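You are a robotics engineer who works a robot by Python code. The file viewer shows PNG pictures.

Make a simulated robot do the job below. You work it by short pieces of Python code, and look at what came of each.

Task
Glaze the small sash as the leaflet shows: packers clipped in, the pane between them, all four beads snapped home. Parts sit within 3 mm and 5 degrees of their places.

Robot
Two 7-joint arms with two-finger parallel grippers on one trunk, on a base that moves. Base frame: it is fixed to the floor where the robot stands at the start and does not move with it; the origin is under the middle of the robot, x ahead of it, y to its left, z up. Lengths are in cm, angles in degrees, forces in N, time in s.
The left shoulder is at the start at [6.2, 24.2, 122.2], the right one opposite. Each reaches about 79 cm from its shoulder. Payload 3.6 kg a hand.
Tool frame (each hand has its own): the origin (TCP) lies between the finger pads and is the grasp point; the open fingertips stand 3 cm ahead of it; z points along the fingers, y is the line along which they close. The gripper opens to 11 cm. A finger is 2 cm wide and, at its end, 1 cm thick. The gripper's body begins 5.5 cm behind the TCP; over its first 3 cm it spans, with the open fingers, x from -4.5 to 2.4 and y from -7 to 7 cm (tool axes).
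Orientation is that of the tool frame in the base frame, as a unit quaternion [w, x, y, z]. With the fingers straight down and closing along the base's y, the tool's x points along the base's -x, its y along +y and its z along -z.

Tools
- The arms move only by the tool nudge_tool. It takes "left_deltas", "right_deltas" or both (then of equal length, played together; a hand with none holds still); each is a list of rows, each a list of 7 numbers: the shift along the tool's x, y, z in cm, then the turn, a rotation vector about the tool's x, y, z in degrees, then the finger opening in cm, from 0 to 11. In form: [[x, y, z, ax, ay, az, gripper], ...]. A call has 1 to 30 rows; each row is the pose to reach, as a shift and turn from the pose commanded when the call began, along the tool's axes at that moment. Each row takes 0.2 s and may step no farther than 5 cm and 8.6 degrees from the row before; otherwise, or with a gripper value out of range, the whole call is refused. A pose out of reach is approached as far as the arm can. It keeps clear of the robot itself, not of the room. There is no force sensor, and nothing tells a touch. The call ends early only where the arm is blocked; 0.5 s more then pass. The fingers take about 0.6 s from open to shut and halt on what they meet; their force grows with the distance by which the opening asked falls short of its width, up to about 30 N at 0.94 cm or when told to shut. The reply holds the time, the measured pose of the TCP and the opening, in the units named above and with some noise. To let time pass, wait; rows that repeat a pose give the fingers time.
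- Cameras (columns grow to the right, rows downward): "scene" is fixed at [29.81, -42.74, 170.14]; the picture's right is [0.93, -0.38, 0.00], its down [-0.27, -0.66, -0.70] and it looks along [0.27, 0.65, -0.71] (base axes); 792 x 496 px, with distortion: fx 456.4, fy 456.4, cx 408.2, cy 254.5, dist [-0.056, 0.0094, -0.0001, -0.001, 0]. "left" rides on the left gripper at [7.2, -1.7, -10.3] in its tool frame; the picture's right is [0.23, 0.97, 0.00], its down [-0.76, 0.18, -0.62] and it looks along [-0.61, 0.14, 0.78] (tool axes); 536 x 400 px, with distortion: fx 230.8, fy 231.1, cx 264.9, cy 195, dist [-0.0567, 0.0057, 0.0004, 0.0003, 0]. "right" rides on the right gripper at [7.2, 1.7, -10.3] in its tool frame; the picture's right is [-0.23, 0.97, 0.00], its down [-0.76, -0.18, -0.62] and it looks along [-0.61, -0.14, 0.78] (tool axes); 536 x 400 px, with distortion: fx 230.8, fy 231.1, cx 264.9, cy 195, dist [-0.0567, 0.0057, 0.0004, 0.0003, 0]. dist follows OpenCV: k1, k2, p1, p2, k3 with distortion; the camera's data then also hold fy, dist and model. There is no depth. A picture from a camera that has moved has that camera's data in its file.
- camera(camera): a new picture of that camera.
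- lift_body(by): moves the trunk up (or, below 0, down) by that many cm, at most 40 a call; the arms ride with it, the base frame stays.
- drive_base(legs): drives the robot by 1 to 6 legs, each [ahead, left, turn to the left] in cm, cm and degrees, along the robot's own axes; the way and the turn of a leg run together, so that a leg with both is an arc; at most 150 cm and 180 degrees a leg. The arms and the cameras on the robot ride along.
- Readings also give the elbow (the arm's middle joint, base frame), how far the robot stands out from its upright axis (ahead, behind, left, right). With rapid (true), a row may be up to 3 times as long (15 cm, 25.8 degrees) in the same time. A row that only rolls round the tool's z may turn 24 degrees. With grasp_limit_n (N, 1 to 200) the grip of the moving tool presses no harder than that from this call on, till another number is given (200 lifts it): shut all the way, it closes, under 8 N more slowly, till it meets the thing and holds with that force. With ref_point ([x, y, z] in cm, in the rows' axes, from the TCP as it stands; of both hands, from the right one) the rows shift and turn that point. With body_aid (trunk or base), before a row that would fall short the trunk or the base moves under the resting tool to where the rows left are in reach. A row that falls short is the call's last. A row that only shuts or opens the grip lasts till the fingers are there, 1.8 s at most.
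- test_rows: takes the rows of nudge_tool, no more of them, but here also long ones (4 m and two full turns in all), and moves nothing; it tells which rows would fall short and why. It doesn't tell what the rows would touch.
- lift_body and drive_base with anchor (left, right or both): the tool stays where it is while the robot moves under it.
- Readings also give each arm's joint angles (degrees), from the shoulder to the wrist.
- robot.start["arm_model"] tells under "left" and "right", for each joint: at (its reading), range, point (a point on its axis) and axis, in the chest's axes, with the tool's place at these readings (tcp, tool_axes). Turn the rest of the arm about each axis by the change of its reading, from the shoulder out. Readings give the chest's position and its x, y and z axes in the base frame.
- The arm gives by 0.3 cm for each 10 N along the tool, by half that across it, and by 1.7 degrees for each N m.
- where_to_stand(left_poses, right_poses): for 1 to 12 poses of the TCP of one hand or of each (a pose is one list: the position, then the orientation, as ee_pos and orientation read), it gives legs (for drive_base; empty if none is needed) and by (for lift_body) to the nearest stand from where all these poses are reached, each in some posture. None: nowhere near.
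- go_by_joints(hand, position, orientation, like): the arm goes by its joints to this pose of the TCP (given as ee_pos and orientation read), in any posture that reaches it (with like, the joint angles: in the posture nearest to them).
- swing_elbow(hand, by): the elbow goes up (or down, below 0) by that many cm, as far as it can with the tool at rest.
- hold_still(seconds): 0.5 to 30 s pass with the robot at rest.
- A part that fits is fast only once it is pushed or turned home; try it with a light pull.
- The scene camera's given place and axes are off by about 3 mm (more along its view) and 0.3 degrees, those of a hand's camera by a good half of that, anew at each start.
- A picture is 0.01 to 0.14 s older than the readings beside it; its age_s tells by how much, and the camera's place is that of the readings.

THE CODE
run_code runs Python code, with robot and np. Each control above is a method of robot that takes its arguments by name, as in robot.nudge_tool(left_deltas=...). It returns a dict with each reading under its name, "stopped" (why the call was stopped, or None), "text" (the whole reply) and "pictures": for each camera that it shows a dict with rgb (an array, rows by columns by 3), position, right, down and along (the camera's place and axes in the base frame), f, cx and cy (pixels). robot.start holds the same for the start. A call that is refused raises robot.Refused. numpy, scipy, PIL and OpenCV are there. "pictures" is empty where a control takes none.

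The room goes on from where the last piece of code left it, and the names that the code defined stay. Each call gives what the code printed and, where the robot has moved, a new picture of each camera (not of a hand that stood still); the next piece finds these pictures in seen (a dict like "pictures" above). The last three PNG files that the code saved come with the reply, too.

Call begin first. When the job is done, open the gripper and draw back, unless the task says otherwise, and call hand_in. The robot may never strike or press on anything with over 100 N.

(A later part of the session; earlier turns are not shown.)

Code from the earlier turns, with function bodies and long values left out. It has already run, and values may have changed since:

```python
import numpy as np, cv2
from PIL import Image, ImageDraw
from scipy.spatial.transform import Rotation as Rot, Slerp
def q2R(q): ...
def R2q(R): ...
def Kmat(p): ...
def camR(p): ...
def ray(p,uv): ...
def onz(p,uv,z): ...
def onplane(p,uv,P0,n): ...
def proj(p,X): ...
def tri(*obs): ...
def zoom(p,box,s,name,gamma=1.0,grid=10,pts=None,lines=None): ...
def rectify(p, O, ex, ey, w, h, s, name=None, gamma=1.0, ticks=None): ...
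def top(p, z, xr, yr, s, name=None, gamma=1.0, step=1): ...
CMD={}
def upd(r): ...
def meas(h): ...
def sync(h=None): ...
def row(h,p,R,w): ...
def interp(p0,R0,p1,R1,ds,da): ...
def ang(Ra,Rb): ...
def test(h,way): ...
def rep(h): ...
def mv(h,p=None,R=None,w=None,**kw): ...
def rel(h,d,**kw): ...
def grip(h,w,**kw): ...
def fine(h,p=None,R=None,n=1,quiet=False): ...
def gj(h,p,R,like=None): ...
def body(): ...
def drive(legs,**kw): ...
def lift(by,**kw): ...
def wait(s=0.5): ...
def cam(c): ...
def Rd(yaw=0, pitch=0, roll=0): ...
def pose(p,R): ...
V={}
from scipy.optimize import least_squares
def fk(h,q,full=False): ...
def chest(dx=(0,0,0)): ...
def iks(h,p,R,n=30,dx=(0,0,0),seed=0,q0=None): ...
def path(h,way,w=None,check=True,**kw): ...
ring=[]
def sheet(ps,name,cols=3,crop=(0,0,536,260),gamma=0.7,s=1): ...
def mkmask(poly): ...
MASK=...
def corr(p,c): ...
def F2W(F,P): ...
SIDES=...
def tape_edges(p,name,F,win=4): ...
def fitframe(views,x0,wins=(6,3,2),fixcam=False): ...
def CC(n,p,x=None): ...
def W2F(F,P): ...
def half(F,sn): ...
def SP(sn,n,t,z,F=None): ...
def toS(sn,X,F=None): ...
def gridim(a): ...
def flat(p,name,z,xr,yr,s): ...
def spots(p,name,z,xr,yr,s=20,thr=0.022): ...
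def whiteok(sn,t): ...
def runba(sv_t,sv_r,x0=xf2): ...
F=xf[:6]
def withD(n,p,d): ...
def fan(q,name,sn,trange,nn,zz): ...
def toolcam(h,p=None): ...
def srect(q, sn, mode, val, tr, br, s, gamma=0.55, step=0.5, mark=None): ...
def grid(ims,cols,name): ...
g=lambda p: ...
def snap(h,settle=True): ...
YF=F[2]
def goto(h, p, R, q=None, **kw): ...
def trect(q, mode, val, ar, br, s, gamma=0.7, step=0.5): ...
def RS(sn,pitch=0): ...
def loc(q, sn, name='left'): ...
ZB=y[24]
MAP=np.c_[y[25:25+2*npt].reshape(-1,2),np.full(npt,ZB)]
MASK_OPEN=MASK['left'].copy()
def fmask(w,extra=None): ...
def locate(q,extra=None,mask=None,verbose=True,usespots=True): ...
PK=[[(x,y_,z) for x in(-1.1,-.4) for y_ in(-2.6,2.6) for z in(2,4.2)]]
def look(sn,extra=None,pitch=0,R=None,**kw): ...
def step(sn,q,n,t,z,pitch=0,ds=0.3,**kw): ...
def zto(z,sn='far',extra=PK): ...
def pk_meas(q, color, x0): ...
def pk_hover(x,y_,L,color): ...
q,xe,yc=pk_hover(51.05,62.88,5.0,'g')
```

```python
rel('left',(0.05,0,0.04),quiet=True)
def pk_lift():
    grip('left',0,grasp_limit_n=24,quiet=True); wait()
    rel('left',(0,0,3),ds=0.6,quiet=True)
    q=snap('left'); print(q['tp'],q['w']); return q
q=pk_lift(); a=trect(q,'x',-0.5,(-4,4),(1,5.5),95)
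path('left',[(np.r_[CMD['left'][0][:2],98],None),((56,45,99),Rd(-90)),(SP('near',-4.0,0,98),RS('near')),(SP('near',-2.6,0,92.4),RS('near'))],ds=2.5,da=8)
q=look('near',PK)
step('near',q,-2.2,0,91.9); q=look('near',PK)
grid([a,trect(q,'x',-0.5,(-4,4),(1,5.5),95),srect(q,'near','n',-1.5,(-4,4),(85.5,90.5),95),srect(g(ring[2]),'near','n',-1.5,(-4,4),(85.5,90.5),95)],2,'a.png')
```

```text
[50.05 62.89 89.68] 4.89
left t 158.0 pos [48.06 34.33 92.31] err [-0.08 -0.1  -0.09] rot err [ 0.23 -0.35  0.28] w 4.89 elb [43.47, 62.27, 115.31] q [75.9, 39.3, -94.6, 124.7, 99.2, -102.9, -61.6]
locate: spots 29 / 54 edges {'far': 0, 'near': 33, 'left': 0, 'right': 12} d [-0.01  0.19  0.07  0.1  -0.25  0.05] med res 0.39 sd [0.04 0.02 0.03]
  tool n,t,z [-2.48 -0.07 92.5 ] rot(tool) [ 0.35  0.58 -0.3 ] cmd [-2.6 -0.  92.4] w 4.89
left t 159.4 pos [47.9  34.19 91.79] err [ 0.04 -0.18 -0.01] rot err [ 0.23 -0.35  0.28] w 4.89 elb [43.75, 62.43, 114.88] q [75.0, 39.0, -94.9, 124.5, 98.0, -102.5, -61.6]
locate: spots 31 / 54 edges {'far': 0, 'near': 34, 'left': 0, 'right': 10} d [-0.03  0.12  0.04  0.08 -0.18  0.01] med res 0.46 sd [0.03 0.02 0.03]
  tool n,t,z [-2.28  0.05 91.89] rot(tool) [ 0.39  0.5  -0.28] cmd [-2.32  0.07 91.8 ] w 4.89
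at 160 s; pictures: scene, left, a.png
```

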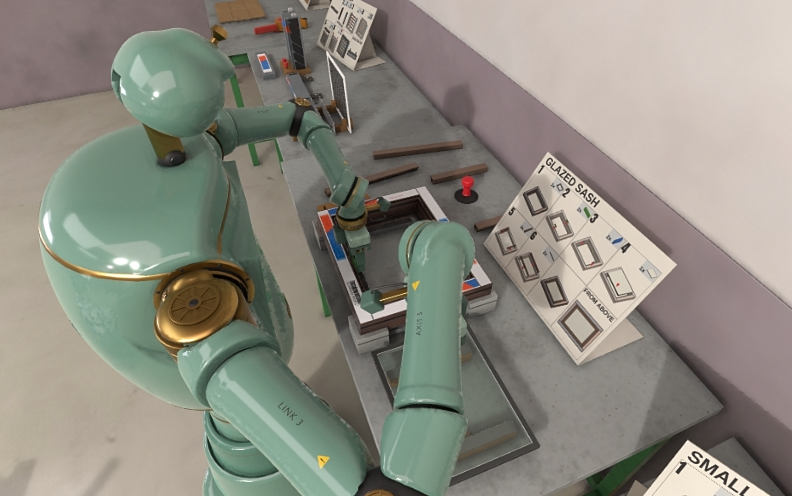

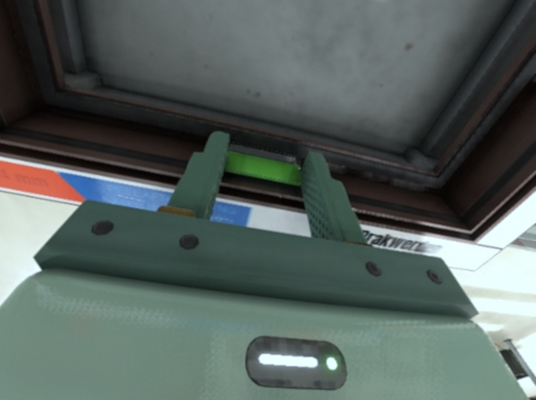

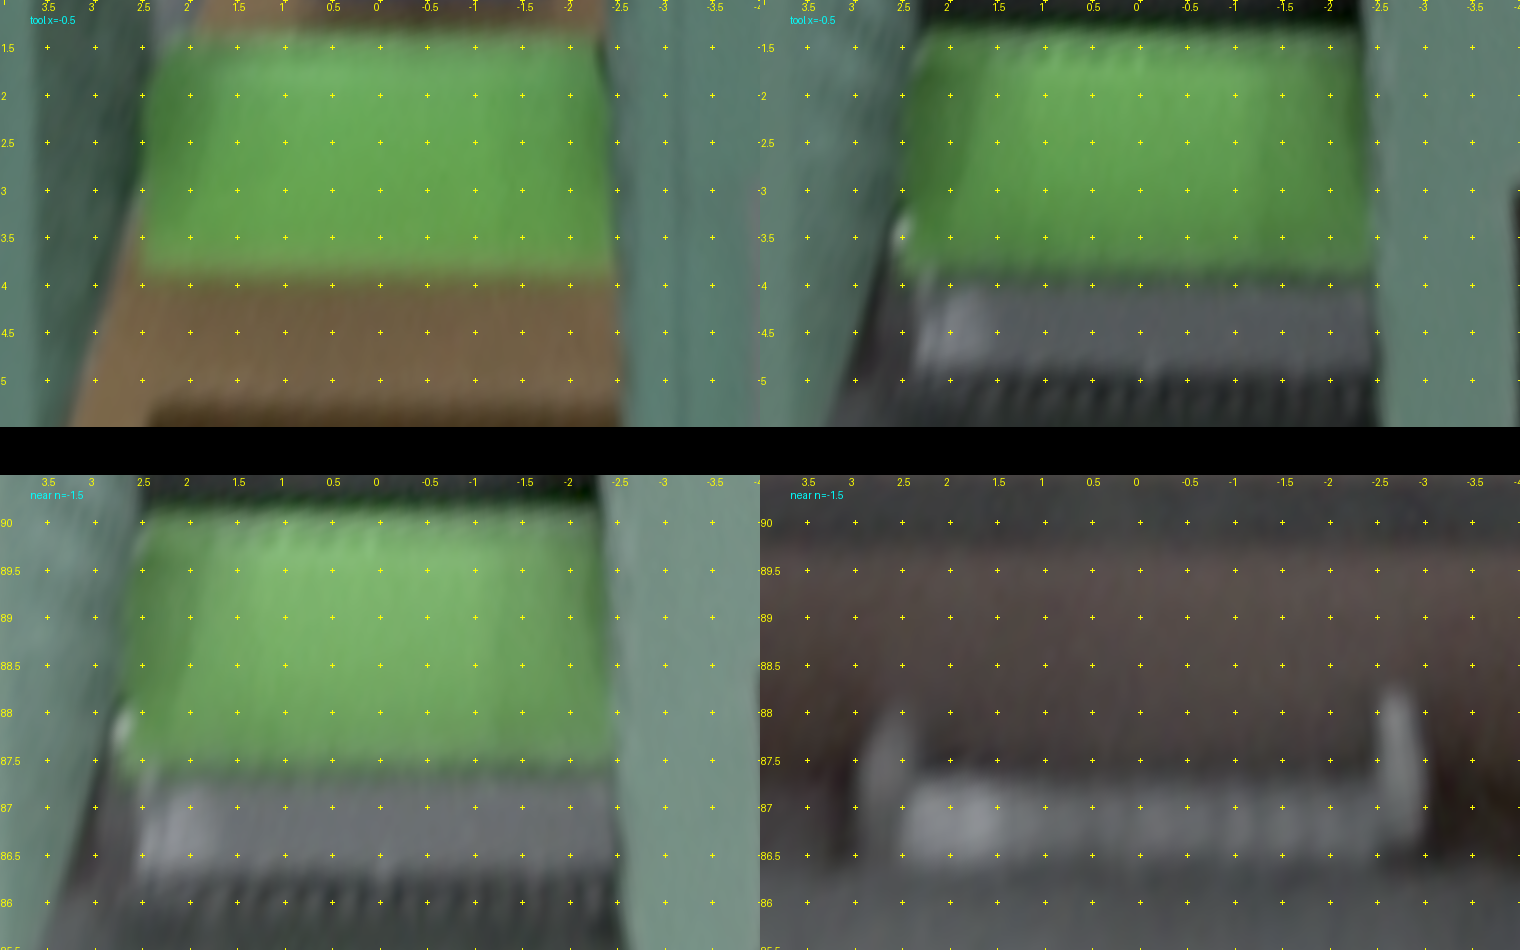

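```python
def align(sn,q,n,t,z,extra,R=None,it=2,tol=0.04):
    R=RS(sn) if R is None else R
    for i in range(it):
        goto('left',SP(sn,n,t,z),R,q,ds=0.3,quiet=True); q=look(sn,extra,R=R,verbose=False)
        if np.abs(toS(sn,q['tp'])[:2]-[n,t]).max()<tol: break
    return q
def pk_insert(sn,q,extra):
    off=q['tp'][2]-q['cmd'][0][2]; print('offset',off)
    for z in (91.45,91.1,90.9,90.75,90.6,90.2):
        q=zto(z-off,sn,extra)
        if q['tp'][2]-z>0.35 and z>90.5: print('blocked early'); return q,off
    return q,off
q=align('near',q,-2.06,-0.03,91.85,PK,it=3)
q,off=pk_insert('near',q,PK)
grid([trect(q,'x',-0.5,(-4,4),(1,5.5),95),srect(q,'near','n',-1.5,(-4,4),(85.5,90),95)],2,'a.png')
```

```text
tool n,t,z [-2.09  0.03 91.86] rot(tool) [ 0.11 -0.05 -0.26] cmd [-2.09 -0.01 91.76] w 4.89
  tool n,t,z [-2.11 -0.02 91.82] rot(tool) [-0.46 -0.16  0.06] cmd [-2.06 -0.07 91.75] w 4.89
  tool n,t,z [-2.07 -0.05 91.86] rot(tool) [ 0.01  0.2  -0.08] cmd [-2.01 -0.08 91.79] w 4.89
offset 0.07901100743249856
  tool n,t,z [-2.07 -0.09 91.54] rot(tool) [ 0.03  0.23 -0.11] cmd [-2.01 -0.08 91.37] w 4.89
  tool n,t,z [-2.08 -0.13 91.28] rot(tool) [ 0.01  0.17 -0.05] cmd [-2.01 -0.08 91.02] w 4.89
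  tool n,t,z [-2.07 -0.1  91.  ] rot(tool) [-0.05  0.2  -0.11] cmd [-2.01 -0.08 90.82] w 4.89
  tool n,t,z [-2.07 -0.11 90.84] rot(tool) [-0.08  0.15 -0.01] cmd [-2.01 -0.08 90.67] w 4.89
  tool n,t,z [-2.11 -0.07 90.74] rot(tool) [-0.04 -0.02  0.14] cmd [-2.01 -0.08 90.52] w 4.89
  tool n,t,z [-2.1  -0.08 90.74] rot(tool) [-0.03  0.08  0.14] cmd [-2.01 -0.08 90.12] w 4.89
at 169 s; pictures: scene, left, a.png
```

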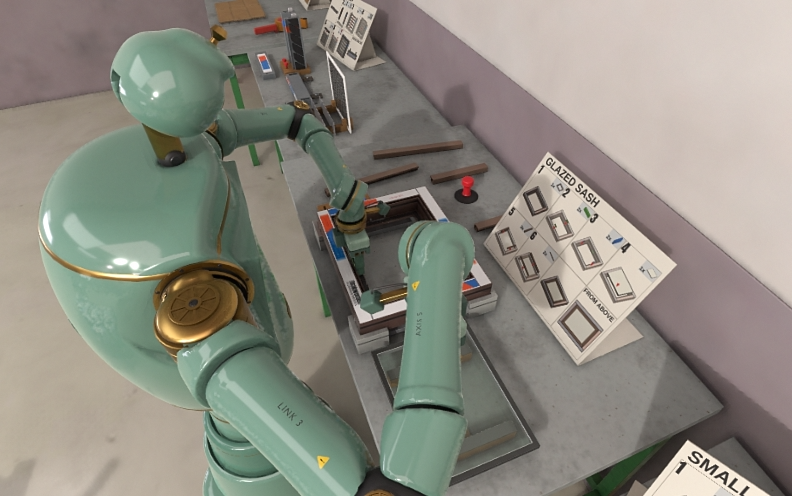

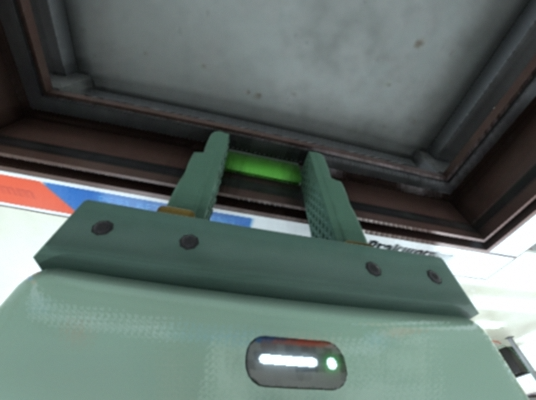

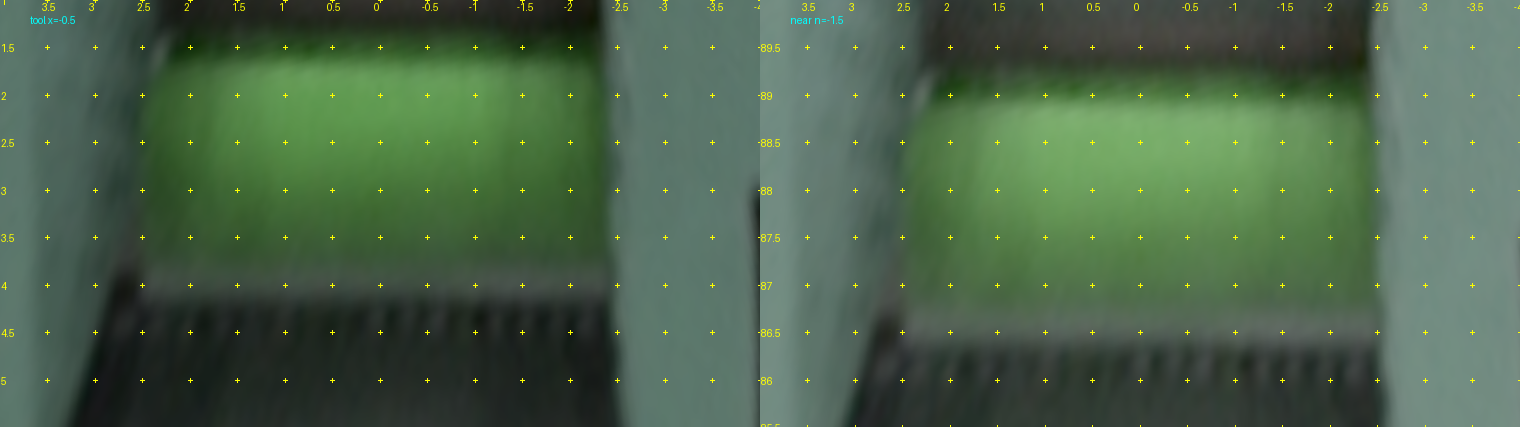

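```python
def pk_pull(sn,q,off,extra):
    zs=q['tp'][2]
    for d in (-0.1,0.04,0.12): q=zto(zs-off+d,sn,extra)
    return q['tp'][2]-zs,zs
def pk_release(sn,zs,off,L,extra):
    zto(zs-off-0.15,sn,extra)
    grip('left',L+0.9,quiet=True); wait()
    N=F2W([0,0,YF],SIDES[sn][0]); c=CMD['left'][0]
    path('left',[(c-0.5*N+[0,0,0.5],None),(c-3*N+[0,0,2],None)],ds=1,quiet=True)
    q=look(sn); grid([srect(q,sn,'n',-1.5,(-4,4),(85.5,90),110)],1,'a.png'); return q
up,zs=pk_pull('near',q,off,PK); print('rose',up)
if up<0.05: V['g2done']=pk_release('near',zs,off,5.0,PK)
```

```text
tool n,t,z [-2.12 -0.07 90.75] rot(tool) [ 0.06 -0.02  0.18] cmd [-2.01 -0.08 90.56] w 4.89
  tool n,t,z [-2.11 -0.07 90.74] rot(tool) [-0.03 -0.05  0.08] cmd [-2.01 -0.08 90.7 ] w 4.89
  tool n,t,z [-2.05 -0.07 90.85] rot(tool) [ 0.1  -0.23  0.18] cmd [-2.01 -0.08 90.78] w 4.89
rose 0.11441404384476073
at 172 s; pictures: scene
```

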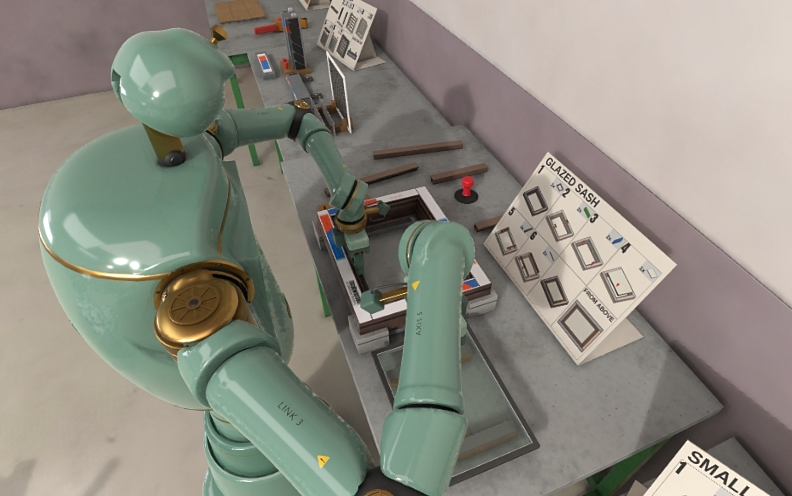

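```python
q=zto(91.85,'near',PK)
q,off=pk_insert('near',q,PK)
def pk_pull(sn,q,off,extra):
    zs=q['tp'][2]
    for d in (-0.1,0.06): q=zto(zs-off+d,sn,extra)
    return q['tp'][2]-zs,zs
up,zs=pk_pull('near',q,0.08,PK); print('rose',up)
```

```text
tool n,t,z [-2.03 -0.06 91.93] rot(tool) [-0.08 -0.21  0.07] cmd [-2.01 -0.08 91.85] w 4.89
offset 0.07779279289434271
  tool n,t,z [-2.04 -0.12 91.42] rot(tool) [-0.   -0.23  0.04] cmd [-2.01 -0.08 91.37] w 4.89
  tool n,t,z [-2.06 -0.12 91.07] rot(tool) [-0.03 -0.23  0.06] cmd [-2.01 -0.08 91.02] w 4.89
  tool n,t,z [-2.07 -0.13 90.86] rot(tool) [ 0.01 -0.25  0.16] cmd [-2.01 -0.08 90.82] w 4.89
  tool n,t,z [-2.04 -0.15 90.73] rot(tool) [ 0.07 -0.24  0.16] cmd [-2.01 -0.08 90.67] w 4.89
  tool n,t,z [-2.05 -0.11 90.7 ] rot(tool) [ 0.03 -0.08  0.16] cmd [-2.01 -0.08 90.52] w 4.89
  tool n,t,z [-2.08 -0.09 90.71] rot(tool) [ 0.09 -0.18  0.17] cmd [-2.01 -0.08 90.12] w 4.89
  tool n,t,z [-2.07 -0.12 90.71] rot(tool) [ 0.05 -0.1   0.19] cmd [-2.01 -0.08 90.53] w 4.89
  tool n,t,z [-2.08 -0.12 90.73] rot(tool) [ 0.09 -0.11  0.16] cmd [-2.01 -0.08 90.69] w 4.89
rose 0.016510858910294246
at 183 s; pictures: scene
```

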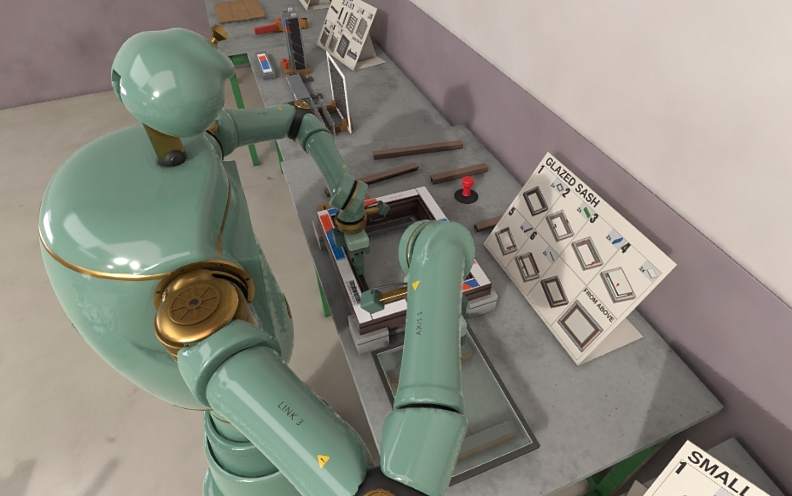

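```python
q=zto(90.62,'near',PK); ims=[srect(q,'near','n',-1.5,(-4,4),(85.5,90.5),95)]
grip('left',0,grasp_limit_n=1,quiet=True); wait(1.0)
q=look('near',PK,verbose=False); ims.append(srect(q,'near','n',-1.5,(-4,4),(85.5,90.5),95))
for z in (90.8,91.0):
    mv('left',np.r_[CMD['left'][0][:2],z],ds=0.05,quiet=True); q=look('near',PK,verbose=False); ims.append(srect(q,'near','n',-1.5,(-4,4),(85.5,90.5),95))
grid(ims,2,'a.png')
```

```text
tool n,t,z [-2.07 -0.11 90.72] rot(tool) [ 0.08 -0.1   0.17] cmd [-2.01 -0.08 90.62] w 4.89
  tool n,t,z [-2.06 -0.11 90.7 ] rot(tool) [ 0.25 -0.23  0.21] cmd [-2.01 -0.08 90.62] w 4.98
  tool n,t,z [-1.99 -0.11 90.79] rot(tool) [ 0.24 -0.16  0.1 ] cmd [-2.01 -0.08 90.8 ] w 4.97
  tool n,t,z [-2.04 -0.09 90.94] rot(tool) [ 0.31 -0.32  0.07] cmd [-2.01 -0.08 91.  ] w 4.99
at 190 s; pictures: scene, a.png
```

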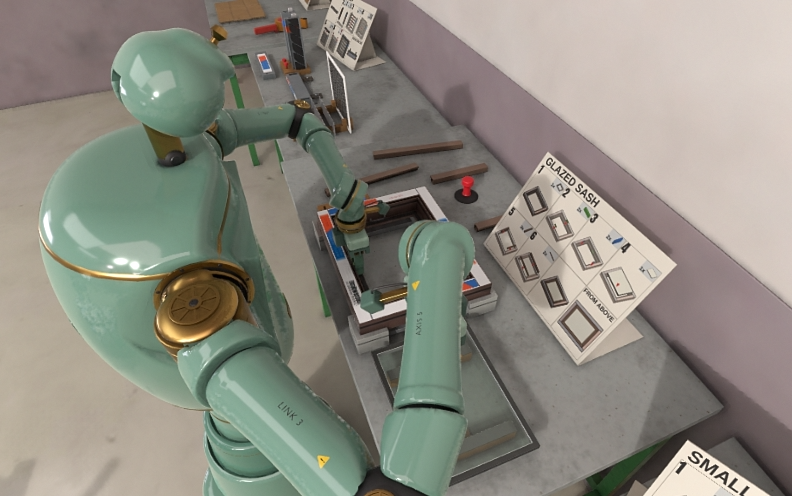

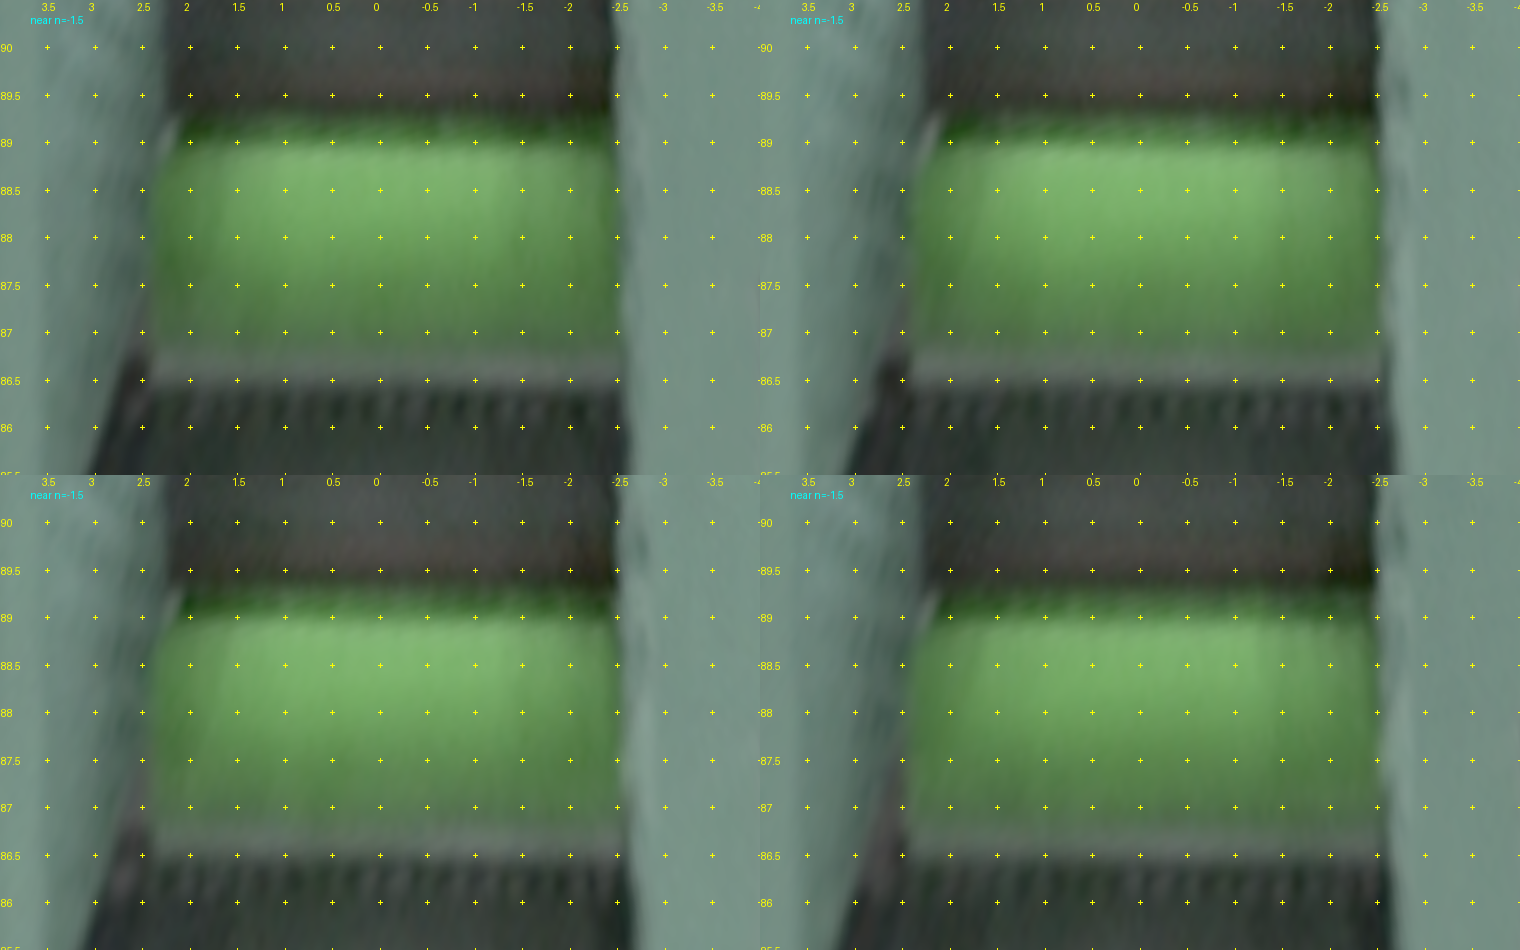

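```python
def pk_release(sn,L):
    grip('left',L+0.9,quiet=True,grasp_limit_n=24); wait()
    N=F2W([0,0,YF],SIDES[sn][0]); c=CMD['left'][0]
    path('left',[(c-0.5*N+[0,0,0.5],None),(c-3*N+[0,0,2],None)],ds=1,quiet=True)
    q=look(sn); grid([srect(q,sn,'n',-1.5,(-4,4),(85.5,90),110)],1,'b.png'); return q
V['g2done']=pk_release('near',5.0)
path('left',[(np.r_[CMD['left'][0][:2],99],None),((56,48,99),Rd(-90))],da=8,quiet=True)
q,xe,yc=pk_hover(55.05,62.8,3.6,'b')
```

```text
locate: spots 40 / 64 edges {'far': 0, 'near': 0, 'left': 0, 'right': 19} d [-0.02  0.16  0.03 -0.04  0.09 -0.02] med res 0.47 sd [0.03 0.02 0.02]
  tool n,t,z [-4.96 -0.04 93.04] rot(tool) [ 0.35 -0.26  0.12] cmd [-5.01 -0.08 93.  ] w 5.88
[53.87 62.76 88.69] edge -1.1399999999999992 centre 0.0400000000000027 len 3.520000000000003
[54.   62.8  86.65] edge -0.919999999999999 centre -0.029999999999997362 len 3.500000000000003
at 201 s; pictures: scene, left, b.png, a.png
```

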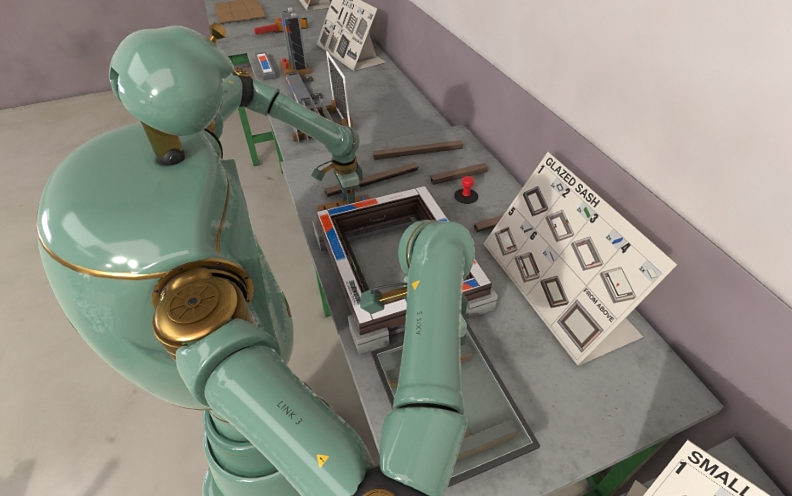

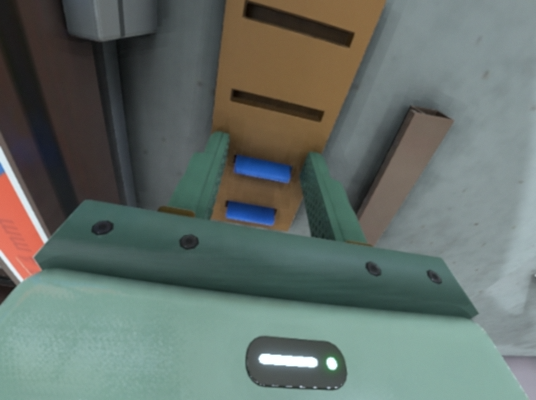

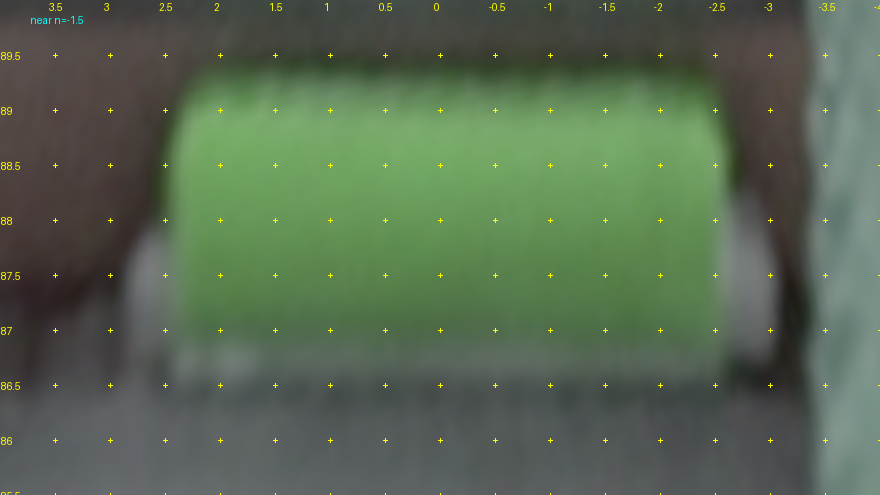

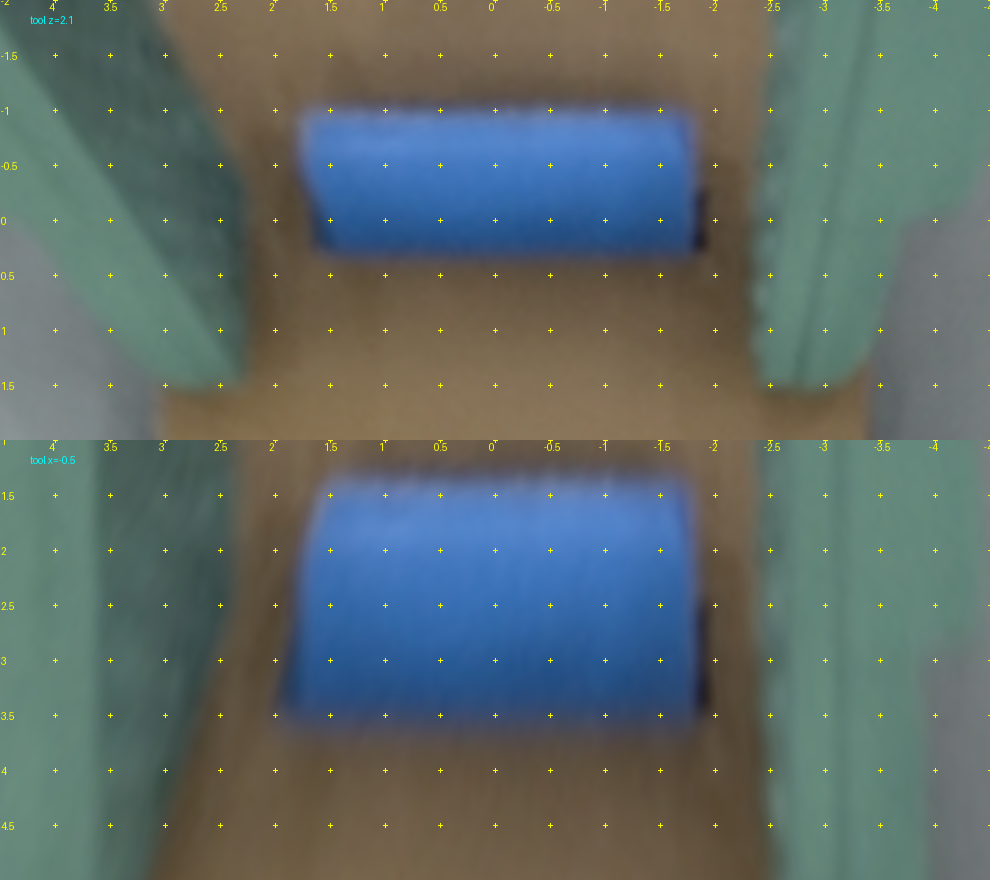

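```python
rel('left',(-0.04,-0.02,0.04),quiet=True)
q=pk_lift(); a=trect(q,'x',-0.5,(-4,4),(1,5.5),95)
PB=[[(x,y_,z) for x in(-1.1,-.4) for y_ in(-1.9,1.9) for z in(2,4.2)]]
path('left',[(np.r_[CMD['left'][0][:2],98],None),((57,40,99),Rd(-80)),(SP('right',-4.0,0,98),RS('right')),(SP('right',-2.6,0,92.4),RS('right'))],ds=2.5,da=8)
q=look('right',PB)
q=align('right',q,-2.25,0,91.9,PB,it=1)
grid([a,trect(q,'x',-0.5,(-4,4),(1,5.5),95),srect(q,'right','n',-1.5,(-4,4),(85.5,90.5),95)],2,'a.png')
```

```text
[54.04 62.74 89.81] 3.51
left t 210.6 pos [58.25 19.9  92.32] err [-0.02 -0.07 -0.08] rot err [ 0.32 -0.33  0.29] w 3.51 elb [49.87, 47.11, 117.24] q [83.9, 8.6, -98.3, 85.8, 107.2, -95.3, 17.2]
locate: spots 21 / 44 edges {'far': 5, 'near': 11, 'left': 0, 'right': 16} d [-0.01  0.15  0.09  0.04  0.02  0.04] med res 0.72 sd [0.02 0.02 0.02]
  tool n,t,z [-2.71 -0.   92.48] rot(tool) [-0.27  0.3  -0.41] cmd [-2.6 -0.  92.4] w 3.51
  tool n,t,z [-2.22  0.13 91.96] rot(tool) [ 0.68 -0.15 -0.07] cmd [-2.14  0.   91.82] w 3.51
at 212 s; pictures: scene, left, a.png
```

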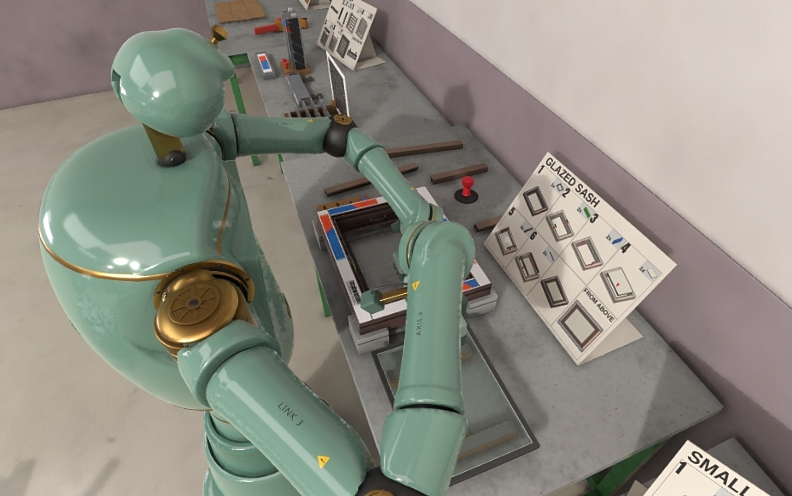

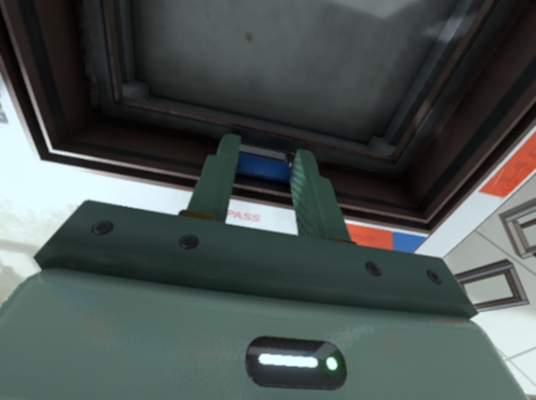

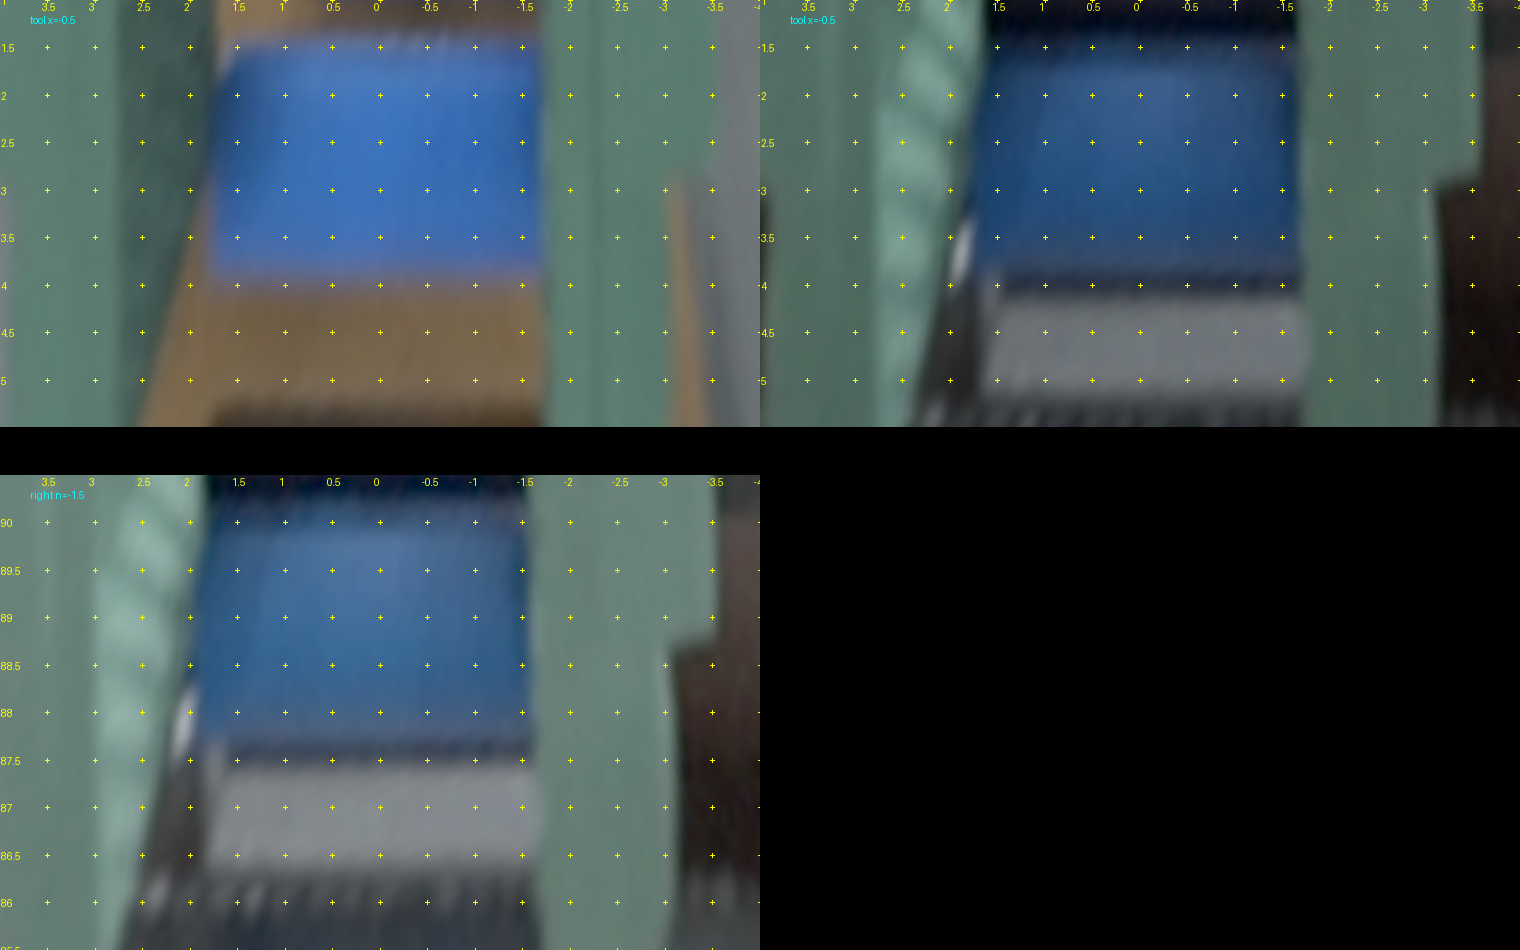

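```python
def goto(h,p,R,q=None,gr=0.5,**kw):
    cp,cR=q['cmd']
    Rn=cR if R is None else Rot.from_rotvec(gr*Rot.from_matrix(R@q['tR'].T).as_rotvec()).as_matrix()@cR
    return mv(h,cp+(np.array(p)-q['tp']),Rn,**kw)
def slide_test(sn,q,extra):
    zs=q['tp'][2]; ims=[]
    q=zto(zs-0.12,sn,extra); ims.append(srect(q,sn,'n',-1.5,(-4,4),(85.5,90.5),95))
    grip('left',0,grasp_limit_n=1,quiet=True); wait(1.0)
    for z in (zs+0.1,zs+0.3):
        mv('left',np.r_[CMD['left'][0][:2],z],ds=0.05,quiet=True); q=look(sn,extra,verbose=False)
    ims.append(srect(q,sn,'n',-1.5,(-4,4),(85.5,90.5),95)); grid(ims,2,'a.png'); return q
q=align('right',q,-2.04,-0.01,91.85,PB,it=3)
q,off=pk_insert('right',q,PB)
if q['tp'][2]<90.85: q=slide_test('right',q,PB)
```

```text
tool n,t,z [-2.13 -0.07 91.83] rot(tool) [-0.05  0.02  0.01] cmd [-1.96 -0.14 91.72] w 3.51
  tool n,t,z [-2.15 -0.06 91.85] rot(tool) [-0.03  0.04  0.09] cmd [-1.87 -0.08 91.74] w 3.51
  tool n,t,z [-2.03 -0.04 91.69] rot(tool) [-0.19  0.02 -0.07] cmd [-1.76 -0.03 91.74] w 3.51
offset -0.04726063411450809
  tool n,t,z [-2.01  0.11 91.56] rot(tool) [ 0.24  0.05 -0.2 ] cmd [-1.76 -0.03 91.5 ] w 3.51
  tool n,t,z [-2.01 -0.03 91.32] rot(tool) [-0.13  0.01 -0.18] cmd [-1.76 -0.03 91.15] w 3.51
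  tool n,t,z [-1.97  0.1  90.93] rot(tool) [ 0.42  0.05 -0.22] cmd [-1.76 -0.03 90.95] w 3.51
  tool n,t,z [-2.02  0.04 90.8 ] rot(tool) [ 0.48  0.22 -0.02] cmd [-1.76 -0.03 90.8 ] w 3.51
  tool n,t,z [-2.02  0.05 90.83] rot(tool) [0.5  0.16 0.02] cmd [-1.76 -0.03 90.65] w 3.51
  tool n,t,z [-2.01  0.03 90.81] rot(tool) [ 0.18 -0.04 -0.24] cmd [-1.76 -0.03 90.25] w 3.51
  tool n,t,z [-2.01 -0.   90.83] rot(tool) [0.22 0.14 0.23] cmd [-1.76 -0.03 90.69] w 3.51
  tool n,t,z [-1.92  0.02 90.74] rot(tool) [ 0.45  0.19 -0.1 ] cmd [-1.76 -0.03 90.91] w 3.59
  tool n,t,z [-1.82  0.13 91.06] rot(tool) [ 0.36  0.17 -0.2 ] cmd [-1.76 -0.03 91.11] w 3.58
at 228 s; pictures: scene, left, a.png
```

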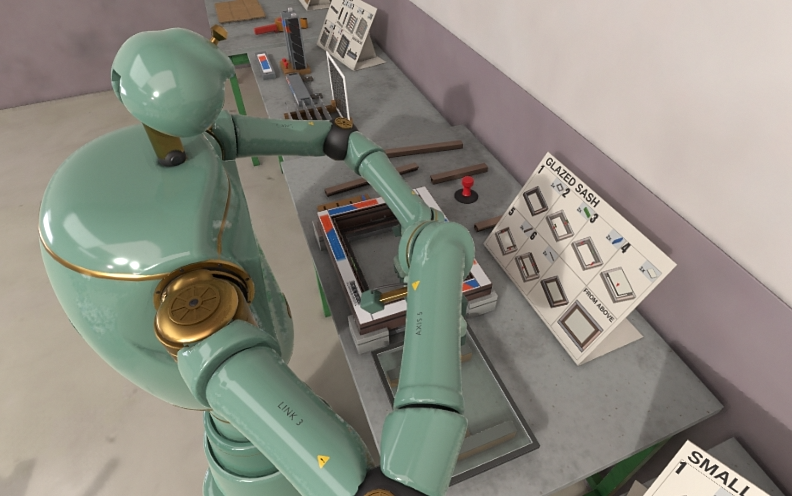

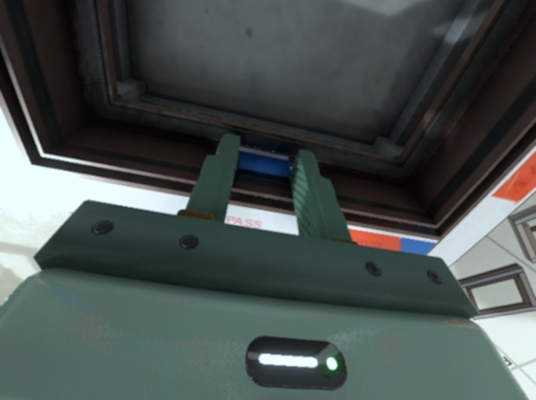

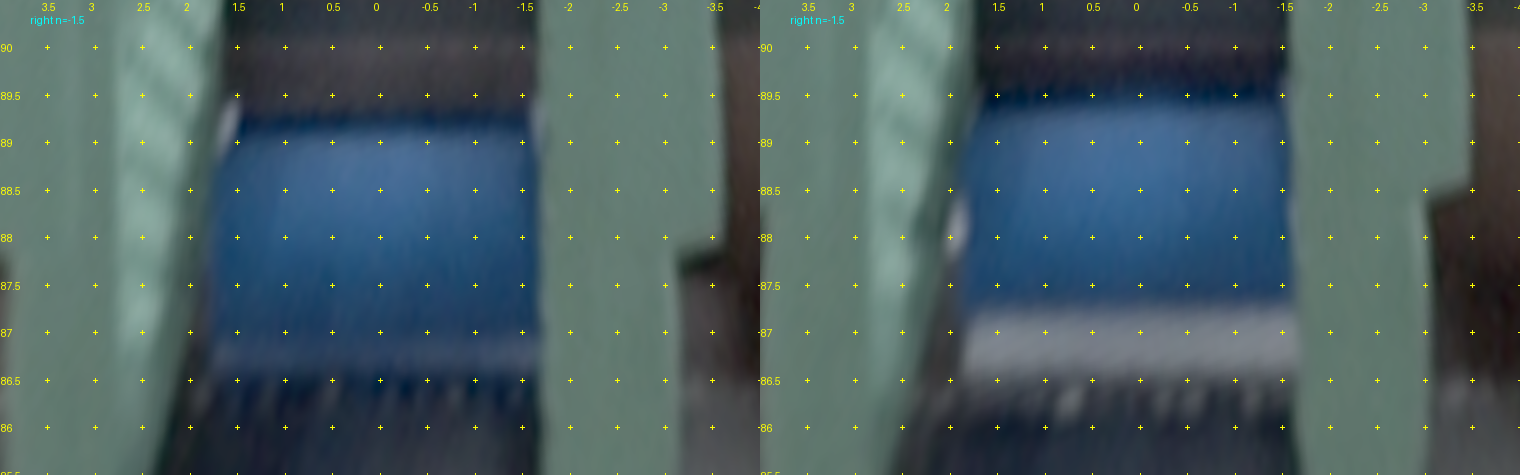

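```python
grid([a,trect(q,'x',-0.5,(-4,4),(1,5.5),95)],2,'a.png')
zoom(q,(200,110,340,220),9,'b.png',0.5)
q=look('right',PB)
MASK['left']=fmask(q['w'],PB); e=tape_edges(q,'left',F,4); S_=spots(q,'left',ZB,(49.5,67.5),(22.5,46),thr=0.008); MASK['left']=MASK_OPEN
im=zoom(q,(0,0,536,280),2.6,None,0.7,grid=0,pts=[u for _,u in e]+[u for _,u in S_]); d=ImageDraw.Draw(im)
for u,v in proj(q,MAP): d.point([(u+.5)*2.6,(v+.5)*2.6],fill=(255,0,0)); d.point([(u+.5)*2.6+1,(v+.5)*2.6],fill=(255,0,0))
im.save('c.png')
```

```text
locate: spots 20 / 35 edges {'far': 5, 'near': 0, 'left': 0, 'right': 28} d [ 0.09  0.12  0.01 -0.04  0.24  0.23] med res 1.2 sd [0.03 0.02 0.03]
  tool n,t,z [-1.82  0.1  91.06] rot(tool) [0.4  0.14 0.01] cmd [-1.76 -0.03 91.11] w 3.58
at 228 s; pictures: scene, a.png, b.png, c.png
```

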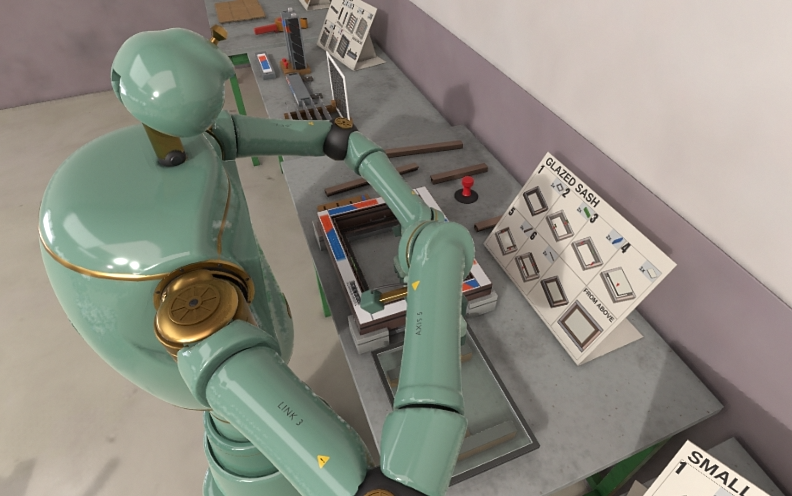

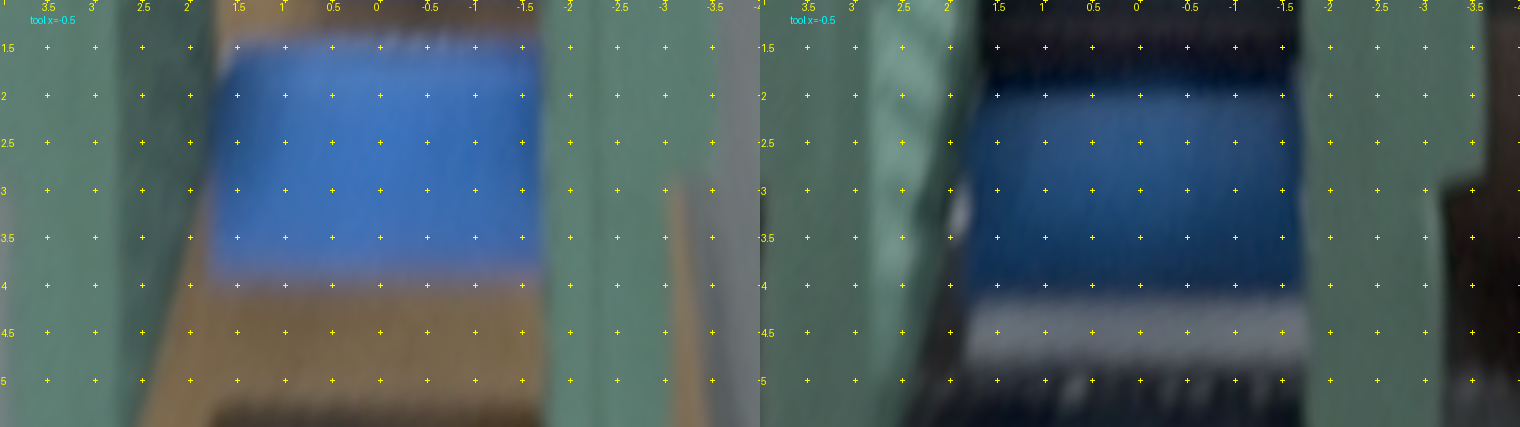

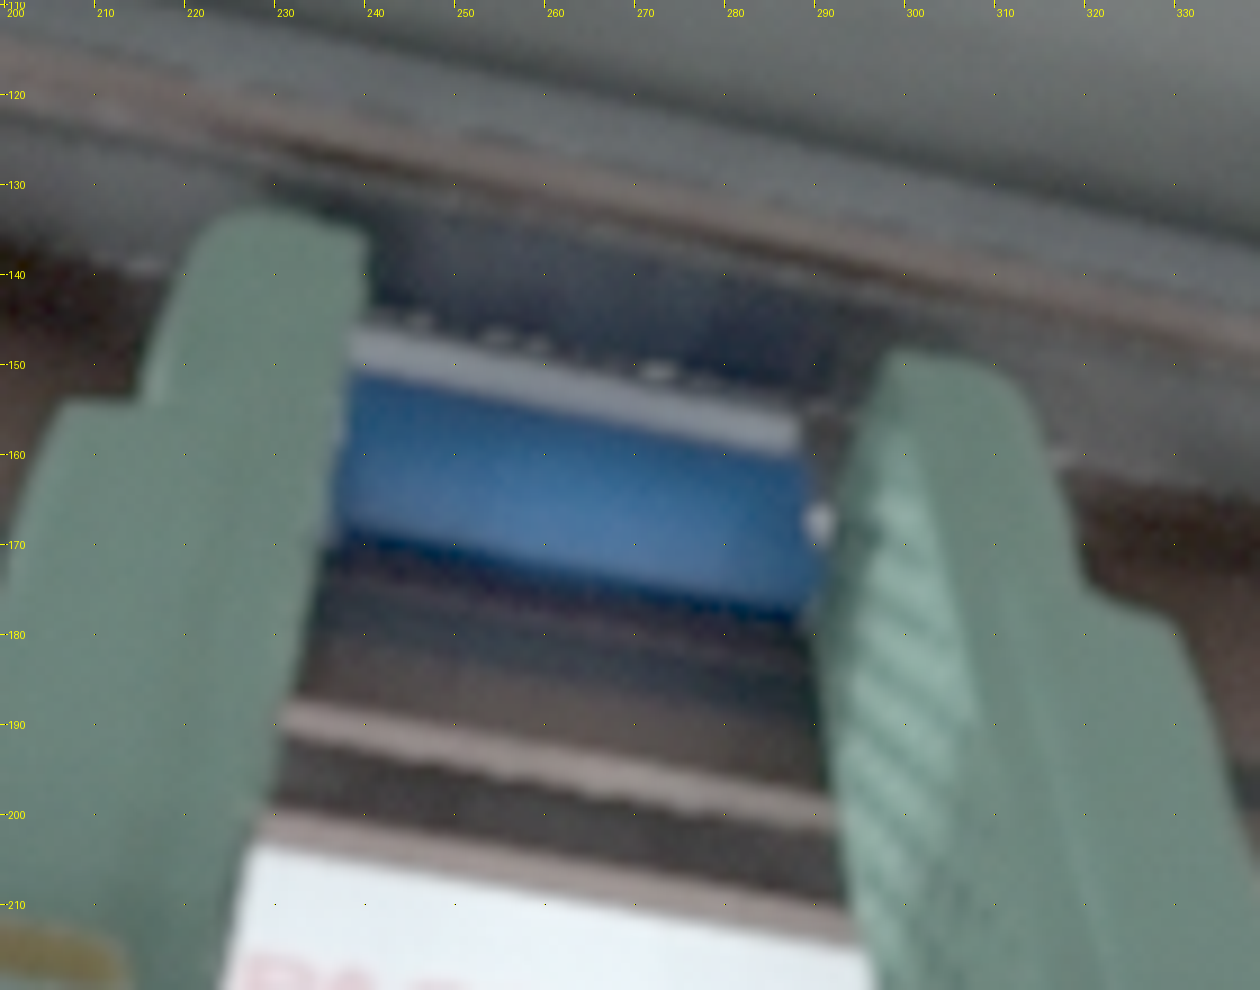

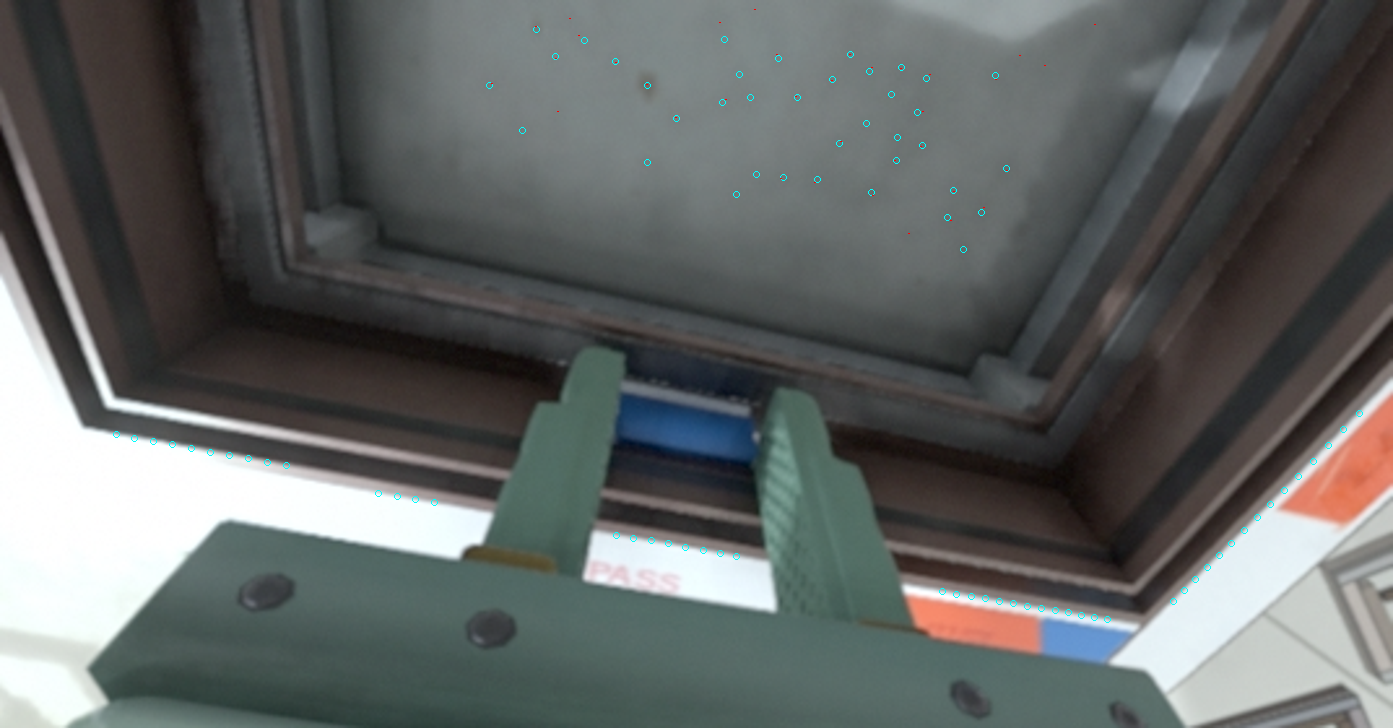

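```python
def app6(q,d):
    o=dict(q); dR=Rot.from_rotvec(np.radians(d[3:6])).as_matrix()
    o['tp']=q['tp']+d[:3]; o['tR']=dR@q['tR']; o['position']=o['tp']+dR@(q['position']-q['tp']); o['right'],o['down'],o['along']=(dR@camR(q)).T; return o
def spotfit(q,extra=None):
    MASK['left']=fmask(q['w'],extra); S_=spots(q,'left',ZB,(49.5,67.5),(22.5,46),thr=0.006); d=np.zeros(6)
    for it in range(3):
        o=app6(q,d); X=onz(o,np.array([u for _,u in S_]),ZB); Dm=X[:,None,:2]-MAP[None,:,:2]
        if it==0:
            c=Dm[np.linalg.norm(Dm,axis=2)<0.5]; Dm=Dm-c[np.argmax([(np.linalg.norm(c-a,axis=1)<0.08).sum() for a in c])]
        dist=np.linalg.norm(Dm,axis=2); M=[(dist[i].argmin(),S_[i][1]) for i in range(len(S_)) if dist[i].min()<0.12]
        s=least_squares(lambda d:np.r_[d[:3]/.1,d[3:]/.12,((proj(app6(q,d),MAP[[a[0] for a in M]])-np.array([a[1] for a in M]))/0.35).ravel()],d,loss='soft_l1'); d=s.x
    o=app6(q,d); out={}
    e=tape_edges(o,'left',F,7); MASK['left']=MASK_OPEN
    for sn in SIDES:
        U=[u for a_,u in e if a_==sn]
        if len(U)>4: X=toS(sn,onz(o,np.array(U),F[3])); out[sn]=(round(float(np.median(X[:,0])),2),len(U))
    print(len(M),'spots, res',round(float(np.median(np.abs(s.fun[6:]))),2),'tape n',out,'tool',o['tp']); return o
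for k in ('g1done','g2done'): spotfit(V[k])
o=spotfit(snap('left'),PB); print(toS('right',o['tp']))
```

```text
56 spots, res 0.67 tape n {'far': (0.05, 5), 'left': (0.06, 19)} tool [66.42 34.07 92.58]
42 spots, res 0.62 tape n {'near': (0.06, 19), 'right': (-0.03, 19)} tool [50.51 34.43 93.04]
20 spots, res 1.51 tape n {'far': (-0.03, 15), 'right': (0.06, 37)} tool [58.28 19.21 91.09]
[-1.84  0.02 91.09]
at 229 s; pictures: scene
```

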